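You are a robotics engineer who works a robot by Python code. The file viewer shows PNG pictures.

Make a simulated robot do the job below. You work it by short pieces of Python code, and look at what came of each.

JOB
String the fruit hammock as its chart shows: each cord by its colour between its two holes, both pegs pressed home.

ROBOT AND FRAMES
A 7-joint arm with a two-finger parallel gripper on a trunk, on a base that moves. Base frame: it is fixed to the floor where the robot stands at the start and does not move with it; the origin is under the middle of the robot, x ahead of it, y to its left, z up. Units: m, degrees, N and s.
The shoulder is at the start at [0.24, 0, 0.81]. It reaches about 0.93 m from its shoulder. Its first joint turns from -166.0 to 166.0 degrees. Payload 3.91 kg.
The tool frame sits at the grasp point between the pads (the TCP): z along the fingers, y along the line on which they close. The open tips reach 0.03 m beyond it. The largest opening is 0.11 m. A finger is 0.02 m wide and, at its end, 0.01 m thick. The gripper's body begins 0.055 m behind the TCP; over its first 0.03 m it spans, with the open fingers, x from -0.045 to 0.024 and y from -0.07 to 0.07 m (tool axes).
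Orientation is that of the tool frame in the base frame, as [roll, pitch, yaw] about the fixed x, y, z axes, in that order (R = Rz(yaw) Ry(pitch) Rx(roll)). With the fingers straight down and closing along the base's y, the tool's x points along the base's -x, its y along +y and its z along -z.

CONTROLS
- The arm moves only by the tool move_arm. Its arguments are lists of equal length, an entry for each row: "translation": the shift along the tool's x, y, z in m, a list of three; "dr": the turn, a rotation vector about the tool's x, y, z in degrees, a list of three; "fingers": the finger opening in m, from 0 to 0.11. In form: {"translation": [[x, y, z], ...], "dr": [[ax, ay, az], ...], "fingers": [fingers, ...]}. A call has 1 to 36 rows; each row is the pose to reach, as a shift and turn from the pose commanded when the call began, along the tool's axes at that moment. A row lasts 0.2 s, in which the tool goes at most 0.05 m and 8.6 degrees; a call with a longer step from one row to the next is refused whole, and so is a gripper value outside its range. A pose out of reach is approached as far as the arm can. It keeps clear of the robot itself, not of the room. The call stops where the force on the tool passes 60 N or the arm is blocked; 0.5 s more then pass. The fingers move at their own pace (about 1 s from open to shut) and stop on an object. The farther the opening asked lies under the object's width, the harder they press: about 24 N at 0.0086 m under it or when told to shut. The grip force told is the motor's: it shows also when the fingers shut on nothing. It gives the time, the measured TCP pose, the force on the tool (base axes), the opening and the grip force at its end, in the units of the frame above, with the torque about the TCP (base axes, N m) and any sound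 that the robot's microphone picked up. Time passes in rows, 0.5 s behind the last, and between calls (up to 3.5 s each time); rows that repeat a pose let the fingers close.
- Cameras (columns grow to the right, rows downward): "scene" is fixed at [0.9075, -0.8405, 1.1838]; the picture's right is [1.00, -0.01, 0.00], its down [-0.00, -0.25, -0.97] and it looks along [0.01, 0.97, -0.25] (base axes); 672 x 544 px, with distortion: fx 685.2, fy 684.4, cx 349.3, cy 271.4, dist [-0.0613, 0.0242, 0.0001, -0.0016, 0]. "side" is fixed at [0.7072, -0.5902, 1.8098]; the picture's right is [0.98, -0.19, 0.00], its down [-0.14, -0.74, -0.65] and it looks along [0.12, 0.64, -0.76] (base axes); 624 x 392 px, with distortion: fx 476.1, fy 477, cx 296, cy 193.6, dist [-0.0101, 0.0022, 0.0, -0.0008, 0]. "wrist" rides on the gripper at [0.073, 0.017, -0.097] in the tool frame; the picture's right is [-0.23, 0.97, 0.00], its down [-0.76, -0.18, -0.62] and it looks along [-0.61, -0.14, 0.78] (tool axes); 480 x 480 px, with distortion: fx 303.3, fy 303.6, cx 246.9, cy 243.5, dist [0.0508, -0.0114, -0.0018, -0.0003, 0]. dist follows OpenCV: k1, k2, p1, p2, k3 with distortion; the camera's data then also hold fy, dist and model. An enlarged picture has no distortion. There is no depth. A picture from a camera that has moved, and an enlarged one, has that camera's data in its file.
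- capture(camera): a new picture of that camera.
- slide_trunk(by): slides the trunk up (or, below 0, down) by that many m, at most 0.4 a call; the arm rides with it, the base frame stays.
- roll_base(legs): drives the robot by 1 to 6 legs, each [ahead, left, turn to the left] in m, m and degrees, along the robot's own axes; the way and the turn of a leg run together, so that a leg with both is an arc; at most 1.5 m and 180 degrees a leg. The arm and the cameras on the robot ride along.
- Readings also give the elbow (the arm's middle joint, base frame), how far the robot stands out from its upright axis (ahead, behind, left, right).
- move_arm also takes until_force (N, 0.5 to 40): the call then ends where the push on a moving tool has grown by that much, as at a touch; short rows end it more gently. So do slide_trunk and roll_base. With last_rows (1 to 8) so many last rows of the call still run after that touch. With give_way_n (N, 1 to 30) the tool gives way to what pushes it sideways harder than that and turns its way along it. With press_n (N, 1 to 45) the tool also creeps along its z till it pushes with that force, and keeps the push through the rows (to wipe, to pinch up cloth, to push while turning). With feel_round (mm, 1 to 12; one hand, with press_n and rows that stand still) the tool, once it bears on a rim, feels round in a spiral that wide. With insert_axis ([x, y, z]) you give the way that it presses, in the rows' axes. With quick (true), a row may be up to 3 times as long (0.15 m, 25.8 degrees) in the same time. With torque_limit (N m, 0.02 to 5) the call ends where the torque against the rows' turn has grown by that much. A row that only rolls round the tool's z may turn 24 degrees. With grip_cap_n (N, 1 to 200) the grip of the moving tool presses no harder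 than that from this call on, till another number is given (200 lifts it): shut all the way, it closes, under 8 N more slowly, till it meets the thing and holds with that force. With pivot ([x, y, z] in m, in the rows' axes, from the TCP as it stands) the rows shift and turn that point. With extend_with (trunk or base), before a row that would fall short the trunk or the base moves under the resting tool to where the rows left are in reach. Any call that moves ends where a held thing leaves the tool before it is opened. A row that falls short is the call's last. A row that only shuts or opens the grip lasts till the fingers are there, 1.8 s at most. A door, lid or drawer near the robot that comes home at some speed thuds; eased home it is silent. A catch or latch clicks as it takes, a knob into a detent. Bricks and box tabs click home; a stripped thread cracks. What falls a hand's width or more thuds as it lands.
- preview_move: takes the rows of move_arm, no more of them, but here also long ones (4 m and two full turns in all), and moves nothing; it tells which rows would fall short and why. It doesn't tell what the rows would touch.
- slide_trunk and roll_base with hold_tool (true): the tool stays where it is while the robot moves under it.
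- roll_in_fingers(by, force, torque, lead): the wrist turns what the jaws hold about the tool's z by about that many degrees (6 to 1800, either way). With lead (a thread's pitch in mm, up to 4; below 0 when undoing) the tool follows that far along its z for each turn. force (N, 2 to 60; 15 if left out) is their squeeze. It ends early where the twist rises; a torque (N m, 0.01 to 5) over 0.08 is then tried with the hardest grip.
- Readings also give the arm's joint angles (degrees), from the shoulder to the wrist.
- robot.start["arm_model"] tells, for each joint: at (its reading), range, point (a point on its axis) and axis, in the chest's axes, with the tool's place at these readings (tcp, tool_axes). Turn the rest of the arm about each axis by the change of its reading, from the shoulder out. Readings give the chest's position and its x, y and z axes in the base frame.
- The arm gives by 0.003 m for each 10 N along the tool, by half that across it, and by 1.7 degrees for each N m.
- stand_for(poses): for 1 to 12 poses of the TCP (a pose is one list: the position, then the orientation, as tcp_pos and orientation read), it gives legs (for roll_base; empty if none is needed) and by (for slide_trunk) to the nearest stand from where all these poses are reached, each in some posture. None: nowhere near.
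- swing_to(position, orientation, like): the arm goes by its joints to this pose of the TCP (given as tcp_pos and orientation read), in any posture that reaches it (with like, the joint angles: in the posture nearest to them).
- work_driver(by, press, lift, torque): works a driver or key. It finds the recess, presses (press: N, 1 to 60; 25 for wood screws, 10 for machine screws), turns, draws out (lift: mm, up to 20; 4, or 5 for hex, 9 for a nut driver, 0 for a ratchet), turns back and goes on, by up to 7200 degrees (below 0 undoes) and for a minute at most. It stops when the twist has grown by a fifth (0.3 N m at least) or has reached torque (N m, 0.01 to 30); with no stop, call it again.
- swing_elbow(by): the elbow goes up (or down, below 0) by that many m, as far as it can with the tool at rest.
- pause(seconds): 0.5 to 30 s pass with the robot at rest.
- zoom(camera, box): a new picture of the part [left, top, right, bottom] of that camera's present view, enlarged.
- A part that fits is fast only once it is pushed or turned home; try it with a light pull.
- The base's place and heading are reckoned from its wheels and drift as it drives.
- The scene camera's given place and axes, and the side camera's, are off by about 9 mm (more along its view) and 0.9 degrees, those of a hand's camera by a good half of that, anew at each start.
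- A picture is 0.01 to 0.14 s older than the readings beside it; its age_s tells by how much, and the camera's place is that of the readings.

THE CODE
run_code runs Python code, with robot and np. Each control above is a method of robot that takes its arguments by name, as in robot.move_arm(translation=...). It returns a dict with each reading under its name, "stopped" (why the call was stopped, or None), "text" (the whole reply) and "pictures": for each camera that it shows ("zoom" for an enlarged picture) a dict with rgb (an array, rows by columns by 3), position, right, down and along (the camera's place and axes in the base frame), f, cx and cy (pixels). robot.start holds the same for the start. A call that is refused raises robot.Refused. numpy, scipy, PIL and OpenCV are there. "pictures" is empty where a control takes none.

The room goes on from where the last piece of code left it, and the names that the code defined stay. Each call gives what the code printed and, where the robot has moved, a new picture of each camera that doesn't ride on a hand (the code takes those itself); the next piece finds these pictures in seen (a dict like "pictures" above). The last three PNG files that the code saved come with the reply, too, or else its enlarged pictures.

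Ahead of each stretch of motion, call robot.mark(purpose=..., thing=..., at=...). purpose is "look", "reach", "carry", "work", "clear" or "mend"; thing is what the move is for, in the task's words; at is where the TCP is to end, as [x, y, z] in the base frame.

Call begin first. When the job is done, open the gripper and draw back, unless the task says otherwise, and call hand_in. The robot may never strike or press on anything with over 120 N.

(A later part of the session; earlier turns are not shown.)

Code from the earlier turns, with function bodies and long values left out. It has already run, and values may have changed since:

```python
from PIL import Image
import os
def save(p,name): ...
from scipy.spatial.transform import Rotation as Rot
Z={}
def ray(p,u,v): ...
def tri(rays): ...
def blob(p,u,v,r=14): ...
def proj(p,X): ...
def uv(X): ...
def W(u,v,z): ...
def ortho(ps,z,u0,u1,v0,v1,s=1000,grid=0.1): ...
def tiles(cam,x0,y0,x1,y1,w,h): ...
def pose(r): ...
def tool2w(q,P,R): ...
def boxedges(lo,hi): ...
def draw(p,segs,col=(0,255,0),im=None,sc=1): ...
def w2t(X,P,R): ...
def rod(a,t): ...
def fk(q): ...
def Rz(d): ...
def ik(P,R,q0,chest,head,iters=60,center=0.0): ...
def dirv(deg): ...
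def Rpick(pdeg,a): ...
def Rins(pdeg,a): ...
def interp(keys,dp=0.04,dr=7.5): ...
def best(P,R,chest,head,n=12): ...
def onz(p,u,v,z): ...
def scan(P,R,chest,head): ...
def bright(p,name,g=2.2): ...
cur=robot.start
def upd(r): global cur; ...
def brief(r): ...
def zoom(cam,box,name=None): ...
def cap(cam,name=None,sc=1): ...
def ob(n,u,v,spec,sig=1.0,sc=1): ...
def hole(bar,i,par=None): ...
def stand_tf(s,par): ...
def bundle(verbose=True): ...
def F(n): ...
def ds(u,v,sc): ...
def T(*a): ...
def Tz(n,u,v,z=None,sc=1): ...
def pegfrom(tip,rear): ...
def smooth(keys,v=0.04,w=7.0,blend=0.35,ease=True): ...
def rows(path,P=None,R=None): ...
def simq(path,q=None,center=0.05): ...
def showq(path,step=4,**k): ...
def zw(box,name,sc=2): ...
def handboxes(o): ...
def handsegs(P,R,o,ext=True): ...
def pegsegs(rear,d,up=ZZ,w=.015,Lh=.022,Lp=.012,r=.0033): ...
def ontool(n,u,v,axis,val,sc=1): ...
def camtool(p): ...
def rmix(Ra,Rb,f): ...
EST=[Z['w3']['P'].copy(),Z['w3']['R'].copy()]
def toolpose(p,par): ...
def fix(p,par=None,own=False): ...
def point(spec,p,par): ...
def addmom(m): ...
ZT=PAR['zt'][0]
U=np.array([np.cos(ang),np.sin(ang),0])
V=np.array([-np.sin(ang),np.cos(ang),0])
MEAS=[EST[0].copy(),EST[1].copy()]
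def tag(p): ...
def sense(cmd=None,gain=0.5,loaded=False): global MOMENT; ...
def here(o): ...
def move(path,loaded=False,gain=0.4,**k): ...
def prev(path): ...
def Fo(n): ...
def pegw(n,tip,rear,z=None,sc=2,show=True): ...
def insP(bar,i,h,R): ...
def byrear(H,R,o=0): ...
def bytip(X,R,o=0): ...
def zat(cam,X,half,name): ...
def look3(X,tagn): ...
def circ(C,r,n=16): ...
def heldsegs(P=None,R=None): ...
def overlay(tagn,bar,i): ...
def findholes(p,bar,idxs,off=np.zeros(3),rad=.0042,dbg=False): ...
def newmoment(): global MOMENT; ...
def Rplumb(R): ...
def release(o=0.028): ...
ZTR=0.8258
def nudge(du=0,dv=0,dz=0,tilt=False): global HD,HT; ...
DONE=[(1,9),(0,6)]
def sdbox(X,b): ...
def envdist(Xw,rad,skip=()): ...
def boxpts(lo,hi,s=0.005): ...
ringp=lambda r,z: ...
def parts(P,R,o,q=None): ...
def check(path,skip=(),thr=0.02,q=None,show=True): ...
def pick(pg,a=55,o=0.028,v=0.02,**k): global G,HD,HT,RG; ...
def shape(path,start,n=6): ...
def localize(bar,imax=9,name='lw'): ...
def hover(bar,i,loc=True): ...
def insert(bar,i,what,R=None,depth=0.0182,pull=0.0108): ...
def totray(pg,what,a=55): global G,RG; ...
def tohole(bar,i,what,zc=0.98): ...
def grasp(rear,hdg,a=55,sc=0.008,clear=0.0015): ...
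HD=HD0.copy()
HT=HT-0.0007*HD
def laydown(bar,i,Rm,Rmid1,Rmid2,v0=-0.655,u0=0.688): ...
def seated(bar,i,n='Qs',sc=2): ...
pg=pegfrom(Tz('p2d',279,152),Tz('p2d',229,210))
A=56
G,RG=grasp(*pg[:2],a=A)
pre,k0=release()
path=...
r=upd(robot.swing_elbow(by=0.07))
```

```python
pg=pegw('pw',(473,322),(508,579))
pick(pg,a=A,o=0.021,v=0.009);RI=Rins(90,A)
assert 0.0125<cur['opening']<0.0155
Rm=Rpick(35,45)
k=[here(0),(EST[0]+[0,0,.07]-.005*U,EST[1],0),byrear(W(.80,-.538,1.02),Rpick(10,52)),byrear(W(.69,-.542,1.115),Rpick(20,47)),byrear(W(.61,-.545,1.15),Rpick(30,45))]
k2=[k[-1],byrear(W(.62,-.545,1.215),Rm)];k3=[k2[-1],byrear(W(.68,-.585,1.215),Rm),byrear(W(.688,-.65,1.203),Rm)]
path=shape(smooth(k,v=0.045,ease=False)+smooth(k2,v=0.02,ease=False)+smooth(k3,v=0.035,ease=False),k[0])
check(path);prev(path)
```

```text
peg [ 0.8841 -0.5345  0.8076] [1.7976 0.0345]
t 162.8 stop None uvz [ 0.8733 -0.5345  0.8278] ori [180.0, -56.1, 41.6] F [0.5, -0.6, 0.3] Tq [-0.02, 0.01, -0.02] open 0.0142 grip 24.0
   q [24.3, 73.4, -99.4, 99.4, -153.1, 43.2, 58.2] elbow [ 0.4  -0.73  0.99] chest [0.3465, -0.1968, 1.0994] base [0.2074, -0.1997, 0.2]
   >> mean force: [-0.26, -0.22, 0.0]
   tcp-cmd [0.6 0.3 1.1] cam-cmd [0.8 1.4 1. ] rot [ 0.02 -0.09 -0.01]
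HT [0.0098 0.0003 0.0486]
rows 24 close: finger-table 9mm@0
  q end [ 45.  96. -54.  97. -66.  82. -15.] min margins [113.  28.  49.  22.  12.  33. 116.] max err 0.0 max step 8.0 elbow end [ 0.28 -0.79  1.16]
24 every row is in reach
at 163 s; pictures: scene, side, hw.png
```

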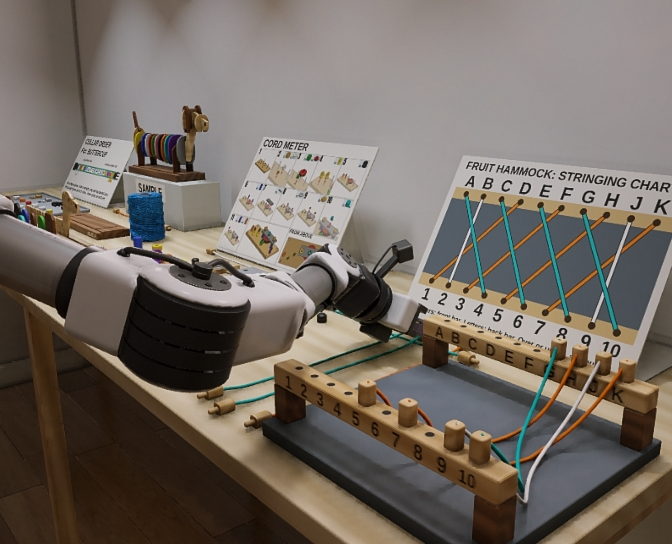

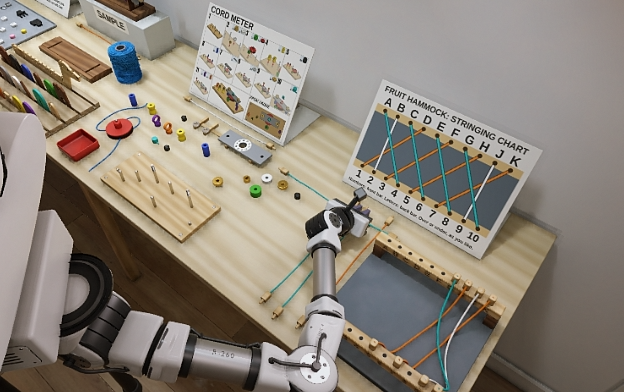

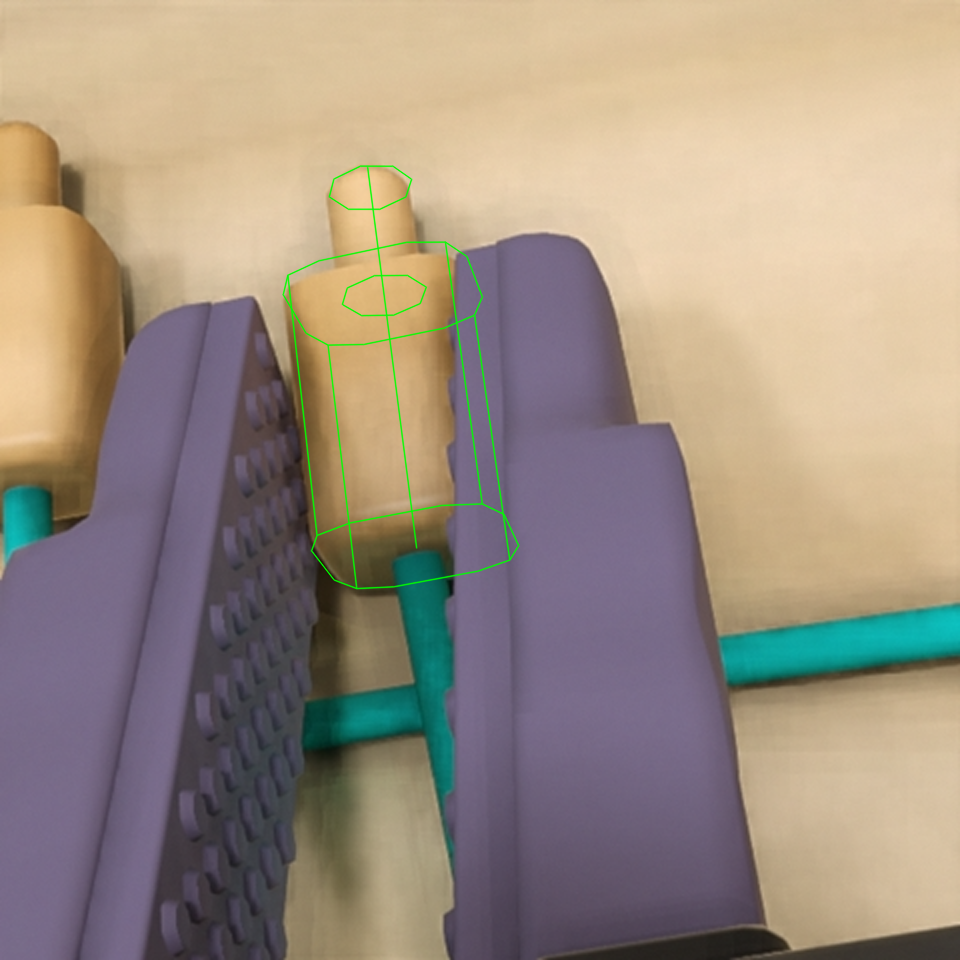

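```python
HT=HT-0.0008*HD
k=[here(0),(EST[0]+[0,0,.07]-.005*U,EST[1],0),byrear(W(.80,-.538,1.02),Rpick(10,52)),byrear(W(.68,-.542,1.11),Rpick(20,47)),byrear(W(.585,-.545,1.14),Rpick(30,45))]
k2=[k[-1],byrear(W(.59,-.545,1.21),Rm)];k3=[k2[-1],byrear(W(.675,-.58,1.215),Rm),byrear(W(.688,-.65,1.203),Rm)]
path=shape(smooth(k,v=0.045,ease=False)+smooth(k2,v=0.018,ease=False)+smooth(k3,v=0.035,ease=False),k[0])
check(path);prev(path)
robot.mark(purpose='carry',thing='teal cord 8-E, peg for 8',at=bytip(hole(0,7)-[0,0,.012],RI)[0].round(3).tolist())
move(path)
```

```text
rows 25 close: finger-table 9mm@0
  q end [ 46.  96. -54.  97. -65.  81. -15.] min margins [109.  28.  49.  19.  12.  34. 116.] max err 0.0 max step 8.0 elbow end [ 0.27 -0.79  1.16]
25 every row is in reach
t 168.1 stop None uvz [ 0.6821 -0.6558  1.224 ] ori [179.9, -45.3, 74.7] F [0.2, -0.8, -0.2] Tq [0.01, 0.01, 0.0] open 0.0142 grip 23.9
   q [48.7, 99.6, -57.7, 97.1, -60.5, 77.0, -17.1] elbow [ 0.26 -0.79  1.18] chest [0.3481, -0.1976, 1.1008] base [0.2074, -0.1997, 0.2]
   tcp-cmd [ 0.2 -1.9  0.2] cam-cmd [-1.  -0.5  1.4] rot [ 0.13 -0.23 -0.06]
at 168 s; pictures: scene, side
```

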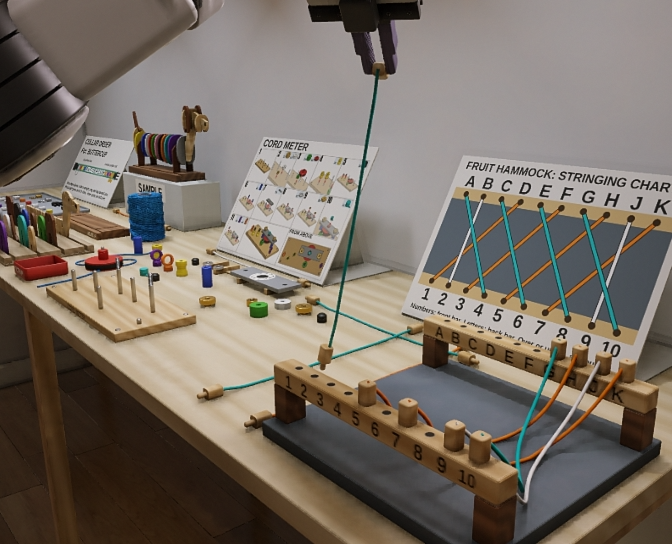

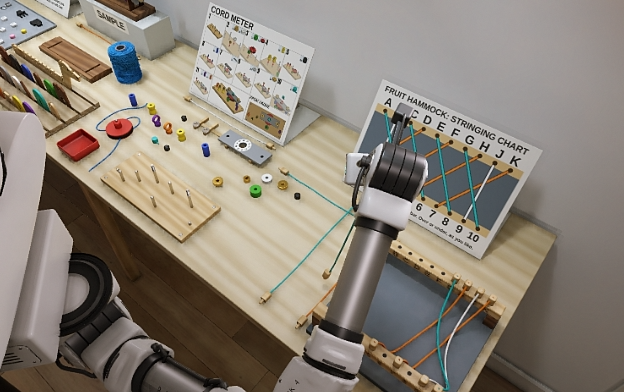

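```python
a=zoom('scene',[280,290,440,420],'h1');os.remove('h1.png')
path=smooth(laydown(0,7,Rm,Rpick(52,28),Rpick(70,5),v0=-0.652),v=0.028)
check(path)
move(path)
hover(0,7)
```

```text
rows 21 close: finger-peg0_7 8mm@20, finger-peg0_9 18mm@20
  q end [  56.  103.  -97.  115. -113.   89.  -69.] min margins [108.  15.  50.  32.  51.   9.  85.] max err 0.0 max step 9.0 elbow end [ 0.22 -0.79  1.18]
t 176.6 stop None uvz [ 0.5653 -0.8366  0.939 ] ori [179.8, 33.7, 129.6] F [0.7, 0.7, -0.4] Tq [-0.01, -0.02, 0.01] open 0.0142 grip 23.8
   q [56.2, 102.4, -96.9, 114.4, -113.4, 89.7, -69.7] elbow [ 0.22 -0.79  1.18] chest [0.348, -0.1975, 1.1004] base [0.2074, -0.1997, 0.2]
   tcp-cmd [-0.7 -1.3  0.6] cam-cmd [ 0.5 -0.1 -0.3] rot [ 0.32 -0.13 -0.04]
   holes [5] shift mm [ 0.99 -0.21 -0.07] res [ 0.1 -0.   0.6  0.3 -0. ]
tip-hole mm [ 0.99 -0.39  7.96] axis [ 0.001  0.002 -1.   ]
at 177 s; pictures: scene, side, Qd.png, ov.png
```

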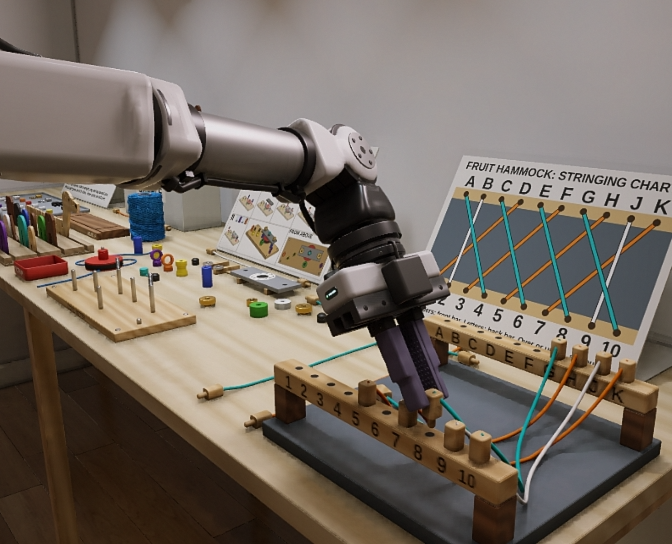

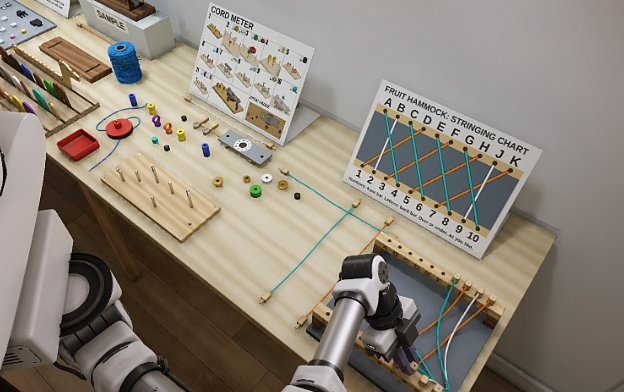

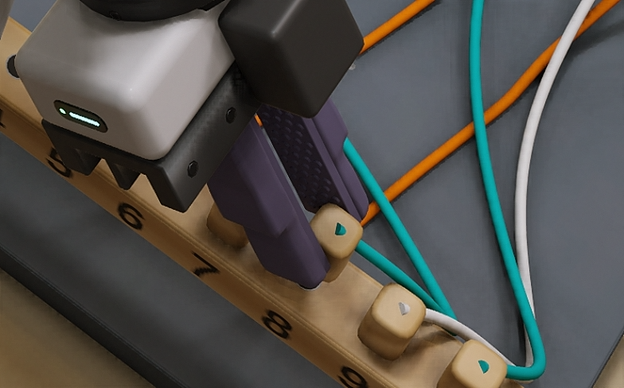

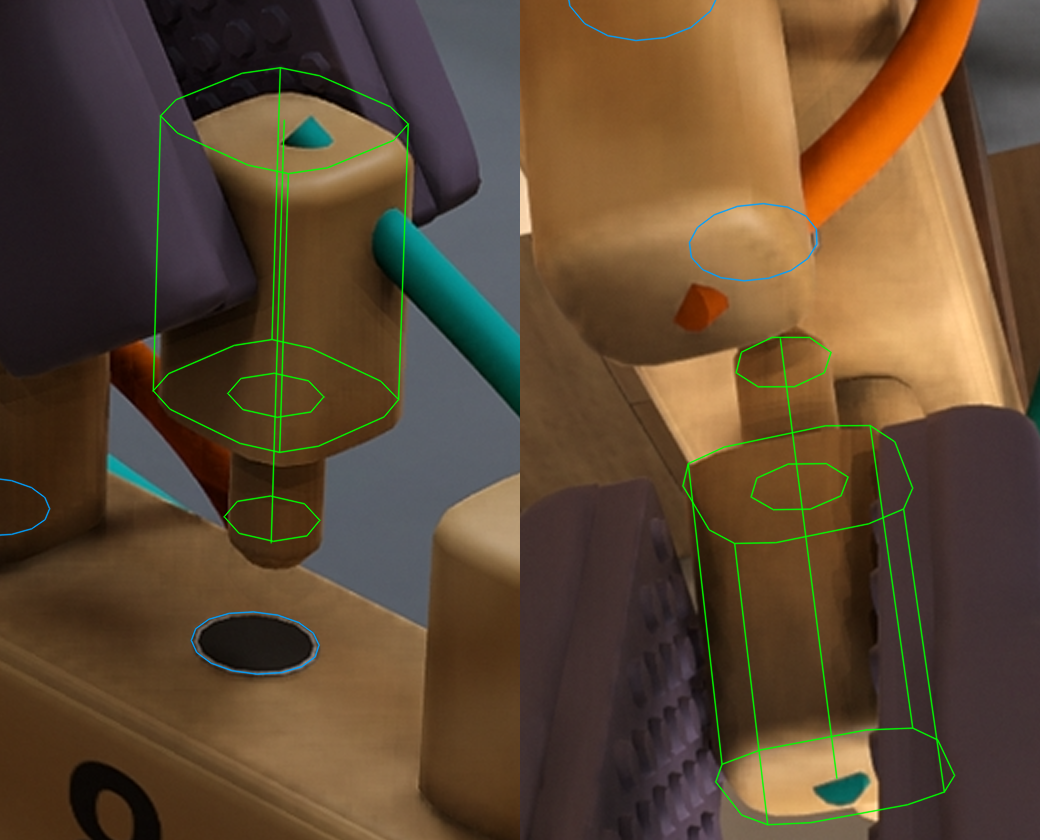

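```python
nudge(0.1,-0.3,-1.1)
r=insert(0,7,'teal cord 8-E, peg into 8')
a=zoom('scene',[345,360,445,425],'fs');b=zoom('side',[325,255,425,330],'fd')
```

```text
t 179.1 stop None uvz [ 0.5654 -0.8363  0.9178] ori [-179.8, 33.6, 129.9] F [0.5, 2.8, -4.8] Tq [0.21, 0.05, 0.03] open 0.0142 grip 24.4
   q [55.8, 101.3, -99.1, 114.6, -115.3, 88.7, -68.6] elbow [ 0.22 -0.79  1.17] chest [0.3485, -0.1966, 1.1003] base [0.2074, -0.1996, 0.2]
    heard snap
   >> mean force: [0.48, 2.29, -3.92] | heard: snap
   tcp-cmd [-0.5 -1.4 -2.9] cam-cmd [-0.2  0.4 -3. ] rot [0.37 0.11 0.07]
tip-hole mm [ -0.41  -0.2  -13.86] F [ 1.8  1.5 -3.9]
at 179 s; pictures: scene, side, Qs.png, fs.png, fd.png
```

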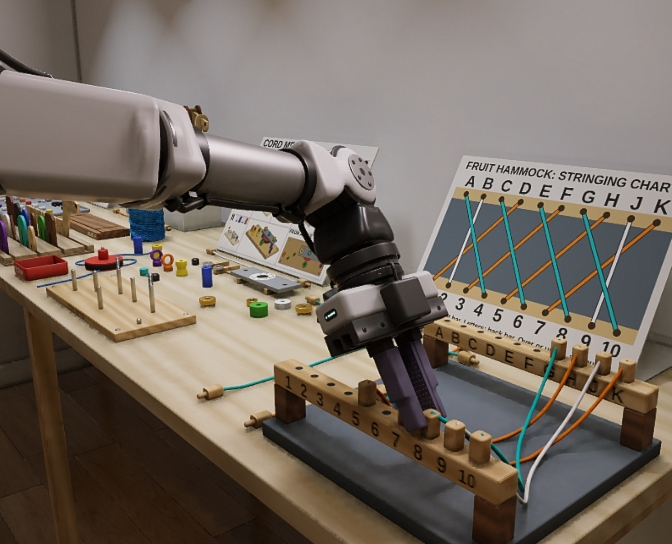

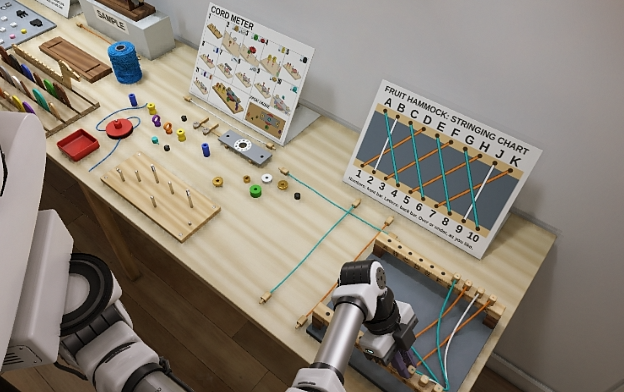

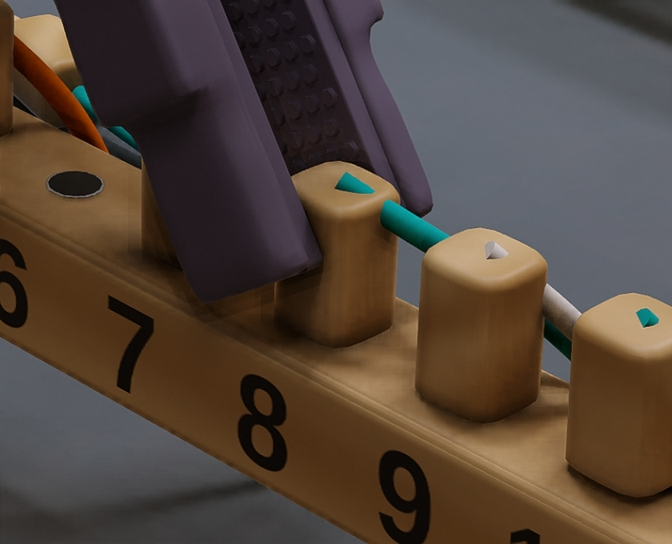

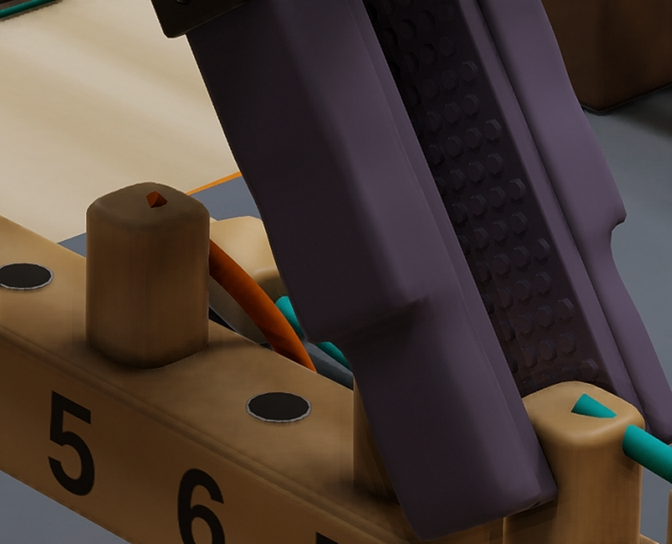

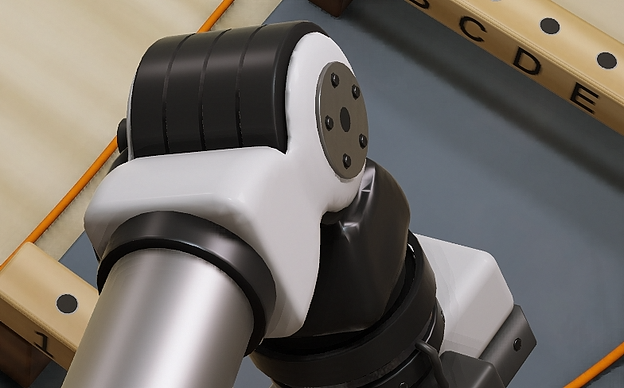

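```python
rear=Tz('fs',283,303,ZTR);print(uv(rear))
pg=(rear,88.0);A=55
totray(pg,'teal cord 8-E, second peg',a=A)
```

```text
[ 0.67549453 -0.68431945  0.8258    ]
rows 17 close: finger-tray 2mm@16, finger-peg0_8 7mm@0, finger-peg0_7 7mm@0, finger-table 20mm@16
  q end [  39.   76.  -92.   69.  -48.   92. -100.] min margins [108.  19.  50.  32.  51.  20.  72.] max err 0.0 max step 7.0 elbow end [ 0.32 -0.77  1.01]
t 184.1 stop None uvz [ 0.6737 -0.6958  0.8792] ori [-179.7, -55.1, 127.7] F [-0.5, 0.0, 0.3] Tq [0.01, -0.02, 0.04] open 0.0319 grip 0.1
   q [38.9, 71.8, -80.6, 70.4, -55.2, 98.3, -92.7] elbow [ 0.32 -0.77  0.99] chest [0.3483, -0.1967, 1.1005] base [0.2074, -0.1997, 0.2]
   tcp-cmd [-1.5 -0.6 -1. ] cam-cmd [-0.7 -0.5 -0.7] rot [0.16 0.17 0.17]
at 184 s; pictures: scene, side, pw.png
```

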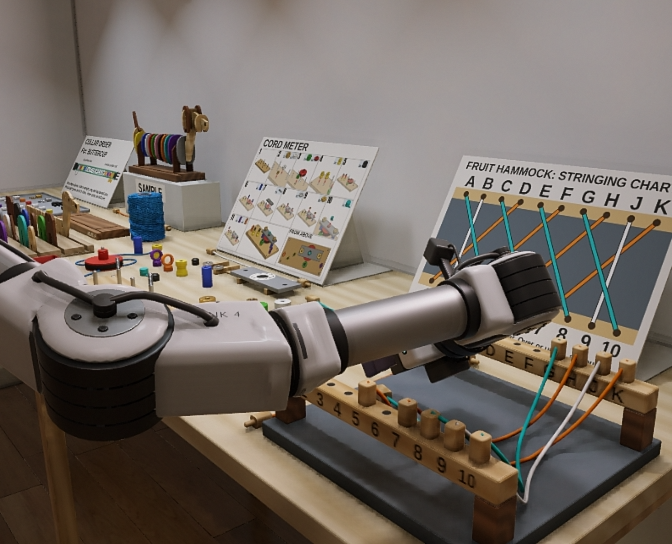

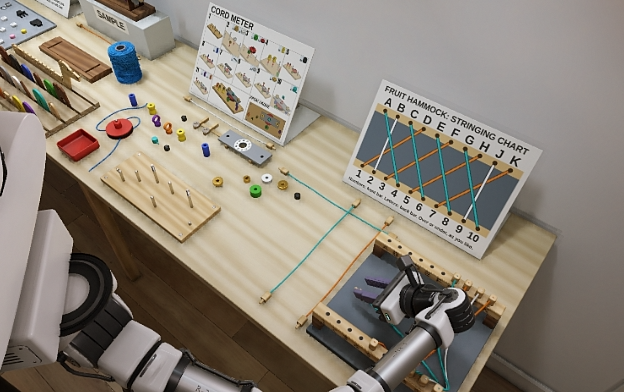

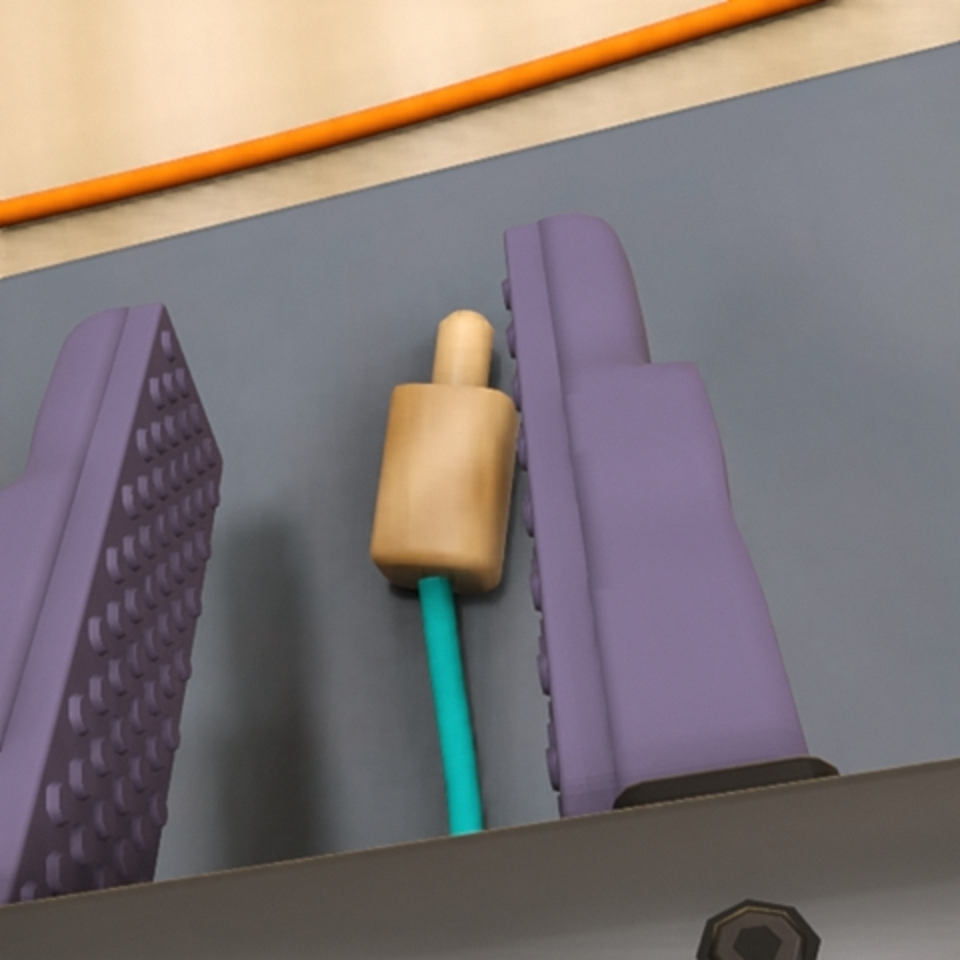

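```python
pg=pegw('pw',(467,310),(433,577),z=ZTR)
for hd_,a_ in ((pg[1],55),(pg[1],52),(pg[1]+6,53)):
    G,RG=grasp(pg[0],hd_,a=a_);check(smooth([here(.03),(G,RG,.028)],v=.02),thr=.03)
```

```text
peg [ 0.6743 -0.6839  0.8258] [7.32416e+01 3.46000e-02]
rows 4 close: finger-tray 2mm@3, wrist-peg0_8 9mm@3, wrist-peg0_7 9mm@3, body-barF 11mm@3, wrist-peg0_9 14mm@3, body-peg0_5 18mm@3, finger-table 20mm@3, wrist-peg0_10 23mm@3, fore-peg0_7 24mm@3, fore-peg0_8 24mm@3, wrist-barF 25mm@3, body-peg0_7 26mm@3, body-tray 27mm@3
  q end [ 47.  69. -86.  80. -56.  83. -85.] min margins [117.  52.  61.  67. 108.  20.  81.] max err 0.0 max step 6.0 elbow end [ 0.27 -0.77  0.98]
rows 4 close: finger-tray 2mm@3, body-barF 12mm@3, wrist-peg0_7 18mm@3, wrist-peg0_8 18mm@3, body-peg0_5 19mm@3, finger-table 20mm@3, wrist-peg0_9 23mm@3
  q end [ 47.  71. -87.  82. -58.  82. -83.] min margins [117.  52.  60.  65. 106.  20.  81.] max err 0.0 max step 6.0 elbow end [ 0.27 -0.78  0.98]
rows 3 close: finger-tray 2mm@2, wrist-peg0_8 18mm@2, wrist-peg0_7 19mm@2, finger-table 20mm@2, body-barF 21mm@2, wrist-peg0_9 25mm@2, body-peg0_5 28mm@2
  q end [ 44.  71. -86.  77. -56.  87. -89.] min margins [120.  52.  61.  70. 108.  20.  80.] max err 0.0 max step 6.0 elbow end [ 0.29 -0.77  0.99]
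at 184 s; pictures: none, as the robot has not moved
```

```python
def yawed(pg,hd): return (pg[0]+0.009*dirv(pg[1])-0.009*dirv(hd),hd)
A=52
pick(yawed(pg,pg[1]+7),a=A,sc=0.0072);RI=Rins(90,A)
```

```text
t 186.0 stop None uvz [ 0.6732 -0.6948  0.8456] ori [179.8, -52.1, 120.1] F [-0.8, -0.2, -0.6] Tq [0.05, -0.01, 0.02] open 0.0137 grip 24.0
   q [43.3, 69.0, -83.0, 76.3, -60.0, 89.8, -88.0] elbow [ 0.29 -0.77  0.98] chest [0.3482, -0.1967, 1.1005] base [0.2074, -0.1997, 0.2]
   >> mean force: [-0.2, -0.25, -0.16]
   tcp-cmd [-0.4 -0.5 -0.5] cam-cmd [ 0.8 -0.9  0.4] rot [ 0.06 -0.14 -0.04]
HT [0.0115 0.0003 0.0478]
at 186 s; pictures: scene, side, hw.png
```

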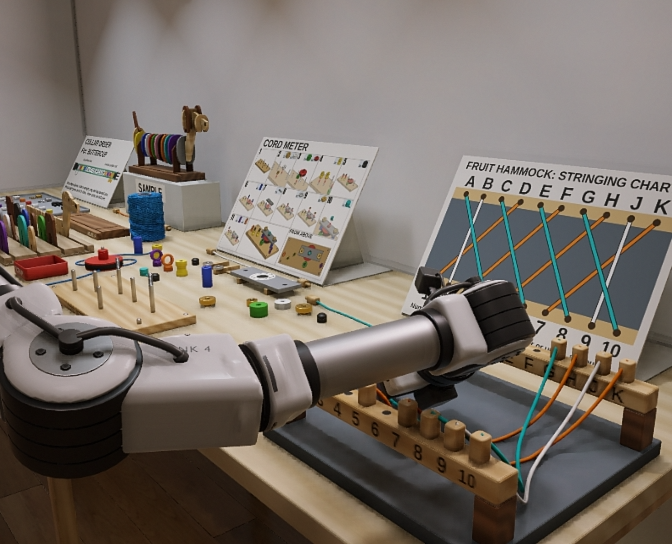

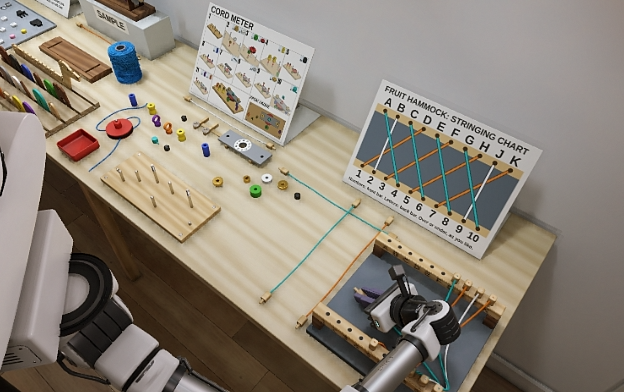

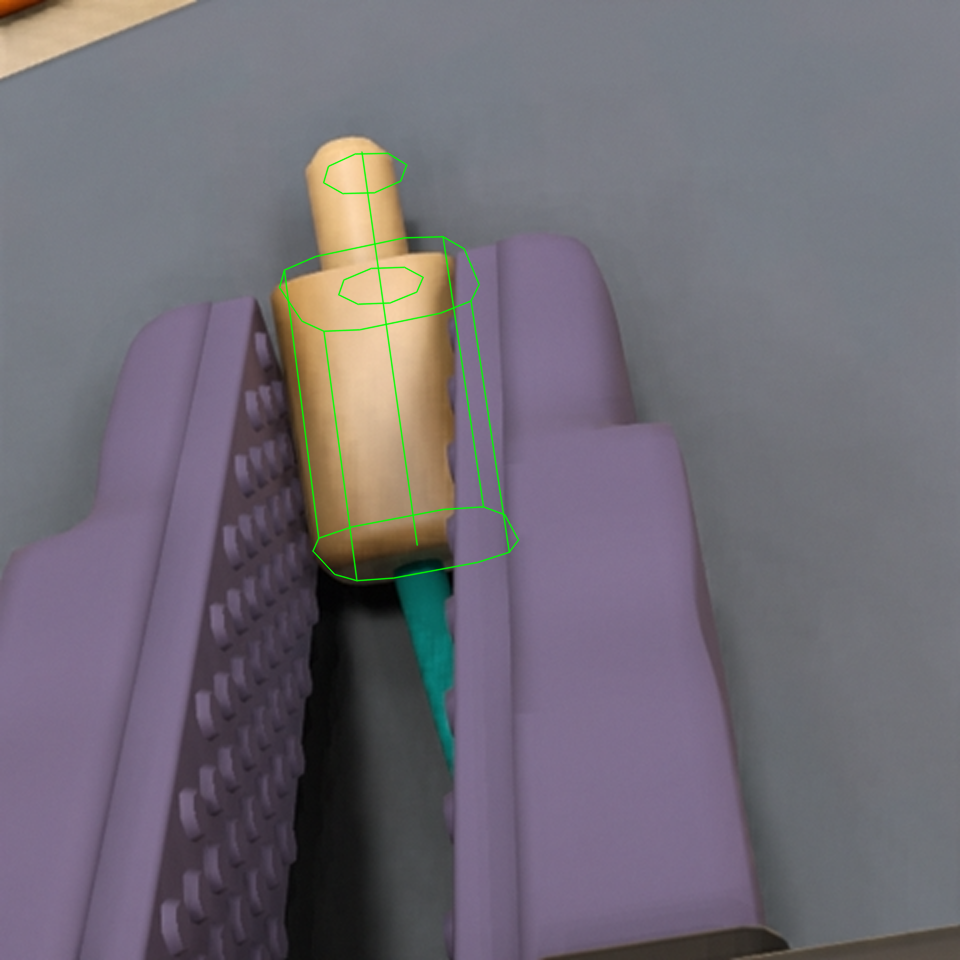

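```python
def tohole(bar,i,what,zc=0.98,hh=0.008):
    H=hole(bar,i);h=uv(H);e=uv(EST[0]);s=1 if bar==0 else -1
    k=[here(0),(EST[0]+[0,0,.07]-0.005*V,rmix(EST[1],RI,.1),0),byrear(W(h[0]+s*.075,.75*h[1]+.25*e[1],zc),rmix(EST[1],RI,.6)),bytip(H+[0,0,.05]+s*.004*U,RI),bytip(H+[0,0,hh],RI)]
    path=smooth(k,v=0.03,w=7.8);check(path)
    robot.mark(purpose='carry',thing=what,at=bytip(H-[0,0,.012],RI)[0].round(3).tolist())
    move(path);hover(bar,i)
tohole(1,4,'teal cord 8-E, peg for E',hh=0.011)
```

```text
rows 16 close: finger-tray 16mm@0
  q end [  13.  102. -106.   74. -110.   92.  -69.] min margins [120.  18.  41.  65.  54.  22.  85.] max err 0.0 max step 6.0 elbow end [ 0.46 -0.7   1.17]
t 189.6 stop None uvz [ 0.8041 -0.7507  0.9414] ori [180.0, 38.1, 129.9] F [-0.7, 0.4, 0.1] Tq [0.03, -0.04, 0.01] open 0.0137 grip 23.9
   q [13.3, 102.8, -107.1, 74.7, -108.8, 90.6, -68.4] elbow [ 0.46 -0.7   1.17] chest [0.3482, -0.1967, 1.1005] base [0.2074, -0.1997, 0.2]
   tcp-cmd [-1.6 -0.4  0.2] cam-cmd [-1.   0.6 -0.9] rot [-0.03 -0.02  0.11]
   holes [2, 3, 4] shift mm [0.52 0.37 0.45] res [-0.  -0.1 -0.  -0.2  0.1  0.4  0.1  0.4  0.3]
tip-hole mm [1.000e-02 4.100e-01 1.133e+01] axis [ 0. -0. -1.]
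at 190 s; pictures: scene, side, Qd.png, ov.png
```

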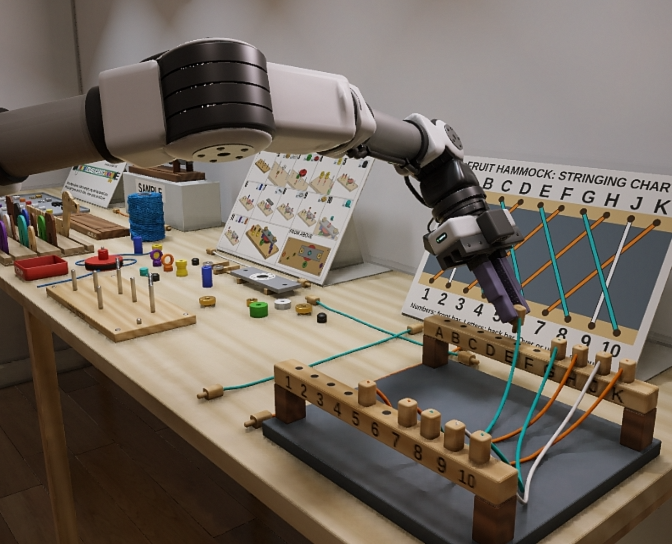

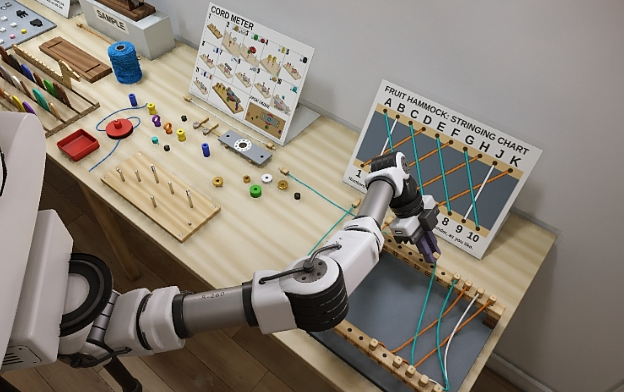

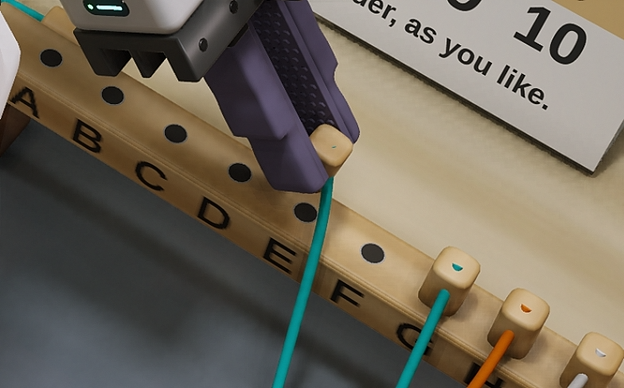

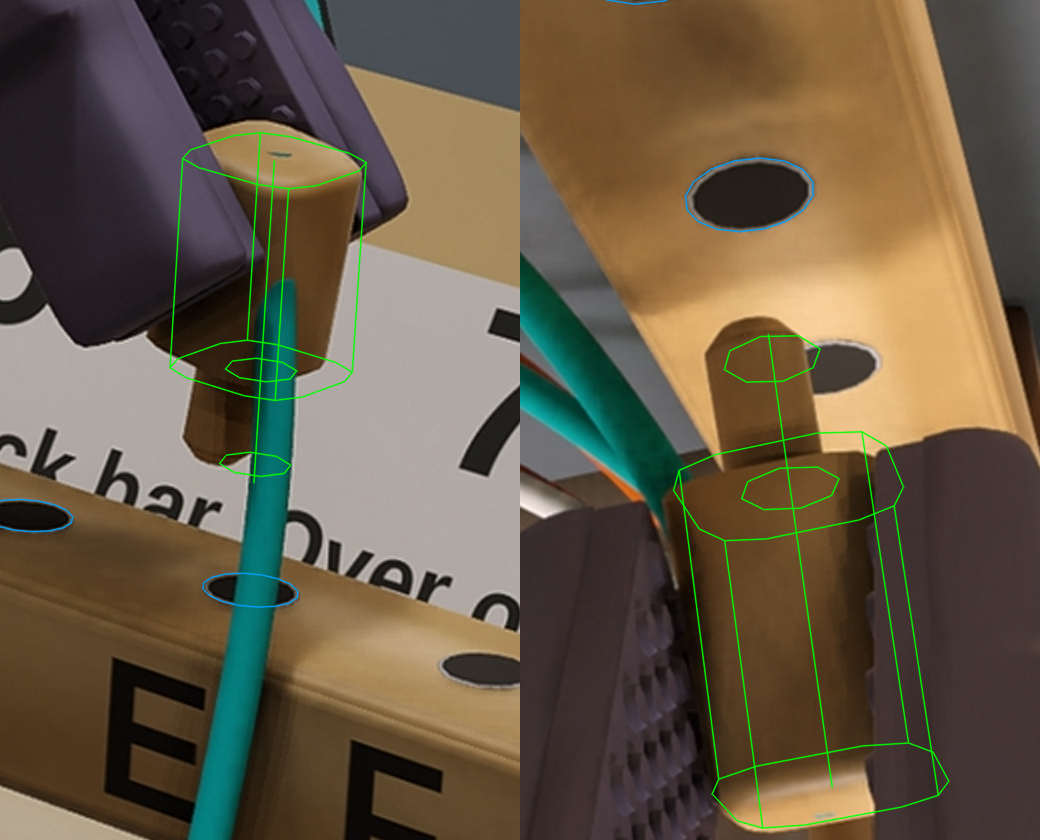

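```python
OFF={}
def overlay(tagn,bar,i):
    ims=[]
    for j,(n,sc) in enumerate(((tagn+'s',2),(tagn+'w',2))):
        p=F(n);im=draw(p,heldsegs(),sc=sc,col=(0,255,0));im=draw(p,circ(hole(bar,i),.0047)+circ(hole(bar,max(i-1,0)),.0047),im=im,sc=sc,col=(0,160,255))
        c=proj(p,hole(bar,i)+[0,0,.018])[0]*sc;x=int(np.clip(c[0]-260,0,im.shape[1]-520));y=int(np.clip(c[1]-420,0,im.shape[0]-840));ims.append(im[y:y+840,x:x+520]);OFF[n]=(x-520*j,y)
    Image.fromarray(np.hstack(ims)).save('ov.png')
overlay('Q',1,4)
def ovtri(s,w):
    X,e=T('Qs',ds(s[0]+OFF['Qs'][0],s[1]+OFF['Qs'][1],2),'Qw',ds(w[0]+OFF['Qw'][0],w[1]+OFF['Qw'][1],2));return X,e
def refit(ring_s,ring_w,rear_s,rear_w):
    global HT,HD
    a,e1=ovtri(ring_s,ring_w);b,e2=ovtri(rear_s,rear_w);d=(a-b)/np.linalg.norm(a-b)
    print('len',np.linalg.norm(a-b).round(4),'err',round(e1,4),round(e2,4),'axis',uv(d).round(3))
    HD=MEAS[1].T@d;HT=MEAS[1].T@(a+0.002*d-MEAS[0])
refit((219,446),(756,352),(277,155),(826,806));overlay('Q',1,4);print(HT,np.degrees(np.arctan2(HD[2],HD[0])))
```

```text
len 0.0322 err 0.0002 0.0 axis [ 0.006  0.145 -0.989]
[ 0.01406825 -0.00023459  0.04441078] 43.6209006166621
at 190 s; pictures: ov.png
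```

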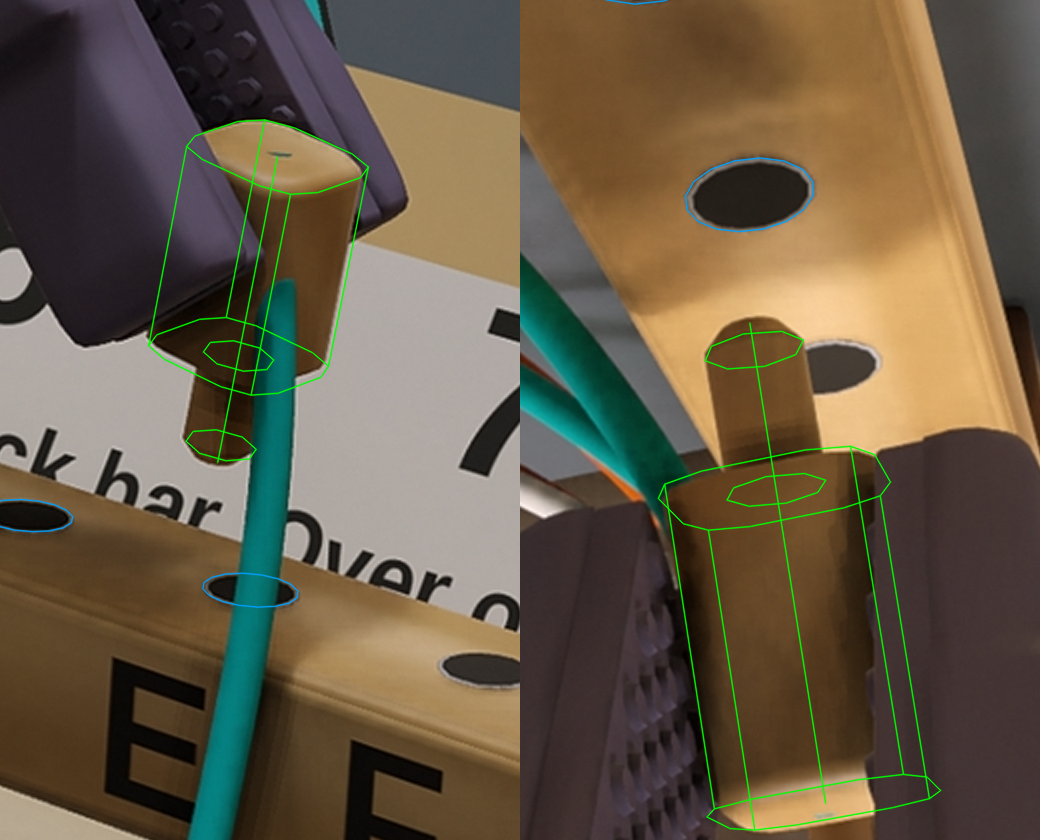

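```python
def insert(bar,i,what,R=None,depth=0.0182,pull=0.0106):
    H=hole(bar,i);RJ=Rplumb(RI if R is None else R)
    t0=EST[0]+EST[1]@HT;h0=(t0-H)[2];path=[]
    if np.degrees(Rot.from_matrix(RJ@EST[1].T).magnitude())>3:
        path=[bytip((t0+H+[0,0,max(h0-.002,.008)])/2,rmix(EST[1],RJ,.5)),bytip(H+[0,0,.008],RJ),bytip(H+[0,0,.006],RJ)];h0=.0065
    hs=[h for h in(.008,.004) if h<h0-0.002]+[0,-.004,-.008,-.012,-.0155,-depth,-depth,-.014,-pull,-pull,-pull]
    path+=[bytip(H+[0,0,h],RJ) for h in hs]
    check([bytip(H-[0,0,.0125],RJ)],skip=('peg%d_%d'%(bar,i+1),))
    robot.mark(purpose='work',thing=what,at=bytip(H-[0,0,.0125],RJ)[0].round(3).tolist())
    r=move(path,until_force=22,loaded=True)
    print('tip-hole mm',(uv(MEAS[0]+MEAS[1]@HT-H)*1000).round(2),'F',uv(np.array(r.get('mean force',r['contact_force']))).round(1))
    if 'snap' in str(r.get('heard')) and (bar,i) not in DONE: DONE.append((bar,i))
    zat('scene',H+[0,0,.007],56,'Qs')
    Image.fromarray(np.hstack([np.asarray(Z['Qs']['rgb']),seated(bar,i)[:544]])).save('Qs.png')
    return r
r=insert(1,4,'teal cord 8-E, peg into E')
```

```text
rows 1 close: finger-barB -0mm@0
  q end [  10.  101. -112.   76. -116.   92.  -63.] min margins [154.  23.  35.  71.  48.  23. 109.] max err 0.0 max step 0 elbow end [ 0.47 -0.69  1.16]
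t 192.8 stop None uvz [ 0.8059 -0.7487  0.9125] ori [-179.4, 46.4, 130.3] F [-0.8, -0.1, -4.0] Tq [0.07, 0.05, -0.01] open 0.0137 grip 23.9
   q [10.3, 101.6, -112.7, 75.8, -114.9, 91.4, -63.0] elbow [ 0.47 -0.69  1.16] chest [0.3485, -0.1967, 1.1003] base [0.2074, -0.1997, 0.2]
    heard snap
   >> mean force: [-0.28, -0.55, -3.25] | heard: snap
   tcp-cmd [-0.7 -0.5 -3.1] cam-cmd [ 0.5  0.9 -2.7] rot [0.08 0.07 0.15]
tip-hole mm [ -0.09   0.24 -13.54] F [-0.6 -0.2 -3.2]
at 193 s; pictures: scene, side, Qs.png
```

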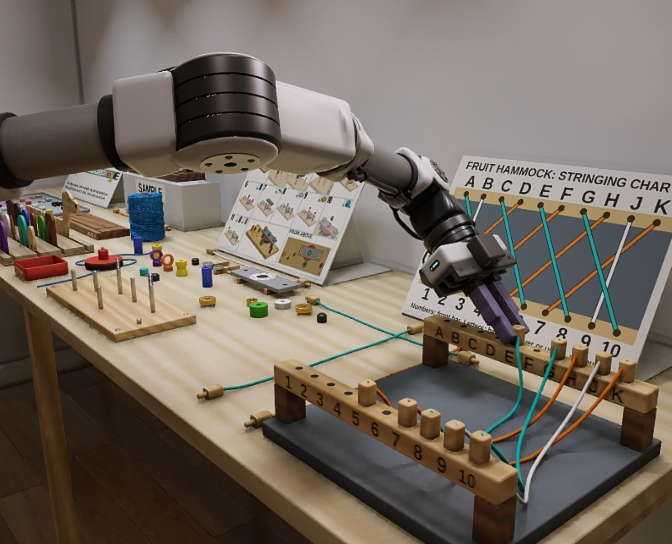

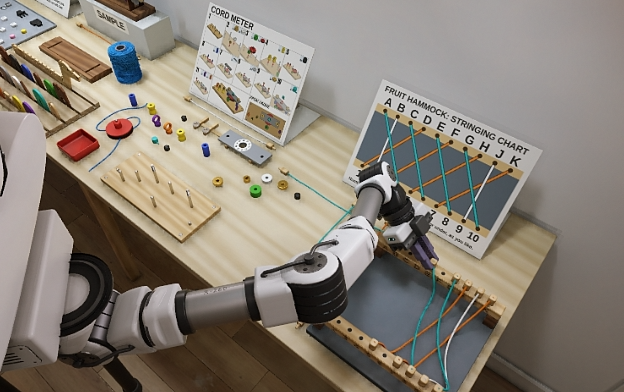

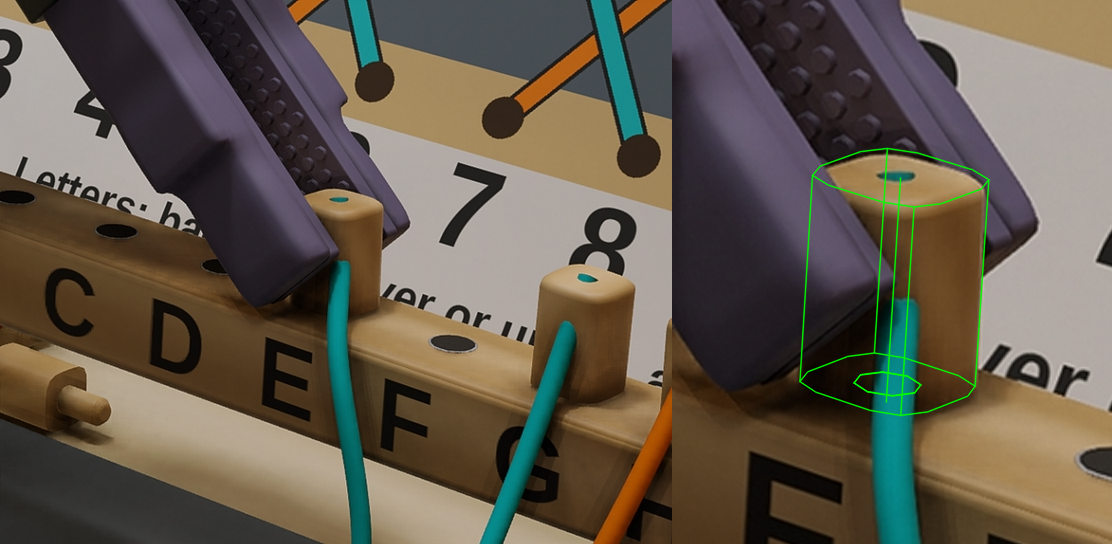

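```python
pg=pegfrom(Tz('p2d',229,95),Tz('p2d',178,150));print(uv(pg[0]),pg[1:])
A=55
G,RG=grasp(*pg[:2],a=A);pre,k0=release()
path=smooth([k0,(EST[0]+[0,0,.06]+.006*V,EST[1],.028),(W(.83,-.60,1.0),Rpick(45,15),.03),(G+[0,0,.11]-.02*U,RG,.03),(G+[0,0,.035],RG,.03)],v=0.045,w=7.8)
q=check(path+[(G,RG,.028)],thr=.03);prev(pre+path+[(G,RG,.028)])
for rear,hd_ in ((W(.59,-.53,ZT),140),(W(.565,-.51,ZT),160)):
    G2,R2=grasp(rear,hd_,a=55)
    p2=smooth([(W(.806,-.696,.918),Rins(90,55),.03),(W(.80,-.68,.98),Rins(90,55),.03),(G2+[0,0,.12],R2,.03),(G2,R2,.03)],v=.04,w=7.8)
    check(p2,thr=.035,q=np.array([13,102,-107,80,-108,92,-60.]))
```

```text
[ 0.89605712 -0.5027721   0.80752143] (np.float64(0.8872319258967375), np.float64(0.03511573229735829))
rows 23 close: finger-table 2mm@22, finger-peg1_5 7mm@0, finger-barB 24mm@0, body-table 27mm@22, fore-barF 28mm@22
  q end [  20.   69.  -95.   98. -154.   49.   56.] min margins [140.  19.  36.  41.  10.  18. 106.] max err 0.0 max step 13.0 elbow end [ 0.42 -0.71  0.97]
26 every row is in reach
rows 19 close: finger-table 2mm@18, finger-barB 21mm@0, body-tray 22mm@18, body-barF 26mm@17, body-table 27mm@18, body-postF 28mm@18, wrist-barB 30mm@18
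  q end [  26.   84. -106.   87.  -48.  101. -119.] min margins [136.  18.  41.  55.  58.   9.  53.] max err 0.0 max step 5.0 elbow end [ 0.4  -0.75  1.05]
rows 20 close: finger-table 2mm@19, finger-barB 21mm@0, body-table 27mm@19
  q end [  19.   88. -111.   91.  -50.  105. -129.] min margins [141.  18.  36.  51.  58.   5.  43.] max err 0.0 max step 5.0 elbow end [ 0.43 -0.73  1.07]
at 193 s; pictures: scene, side
```

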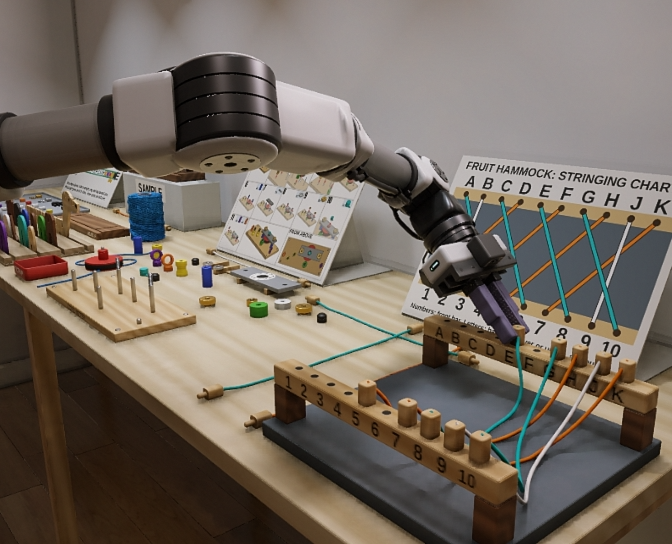

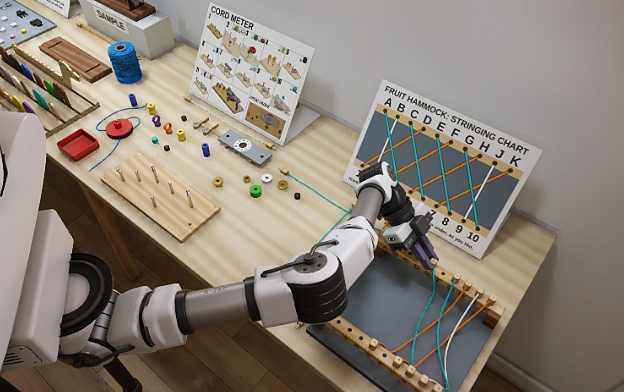

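```python
robot.mark(purpose='reach',thing='teal cord 6-C, first peg',at=G.round(3).tolist())
move(pre+path,gain=0.7)
zw([165,130,355,320],'pw')
check(smooth([here(.03),(G,RG,.028)],v=.02),thr=.04)
```

```text
t 199.1 stop None uvz [ 0.8853 -0.5033  0.8608] ori [179.9, -54.8, 40.4] F [0.0, 0.2, 0.0] Tq [-0.01, -0.03, -0.01] open 0.0288 grip 0.1
   q [19.7, 70.3, -91.4, 99.7, -150.7, 52.4, 53.3] elbow [ 0.42 -0.71  0.98] chest [0.3482, -0.1967, 1.1004] base [0.2074, -0.1997, 0.2]
   tcp-cmd [ 0.  -0.4 -1.1] cam-cmd [-0.1  0.6 -0.6] rot [-0.03  0.17 -0.27]
rows 3 close: finger-table 2mm@2, fore-barF 23mm@2, body-table 27mm@2, fore-postF 38mm@2
  q end [  20.   67.  -93.   98. -154.   50.   54.] min margins [144.  54.  54.  48.  10.  63. 118.] max err 0.0 max step 2.0 elbow end [ 0.42 -0.71  0.96]
at 199 s; pictures: scene, side, pw.png
```

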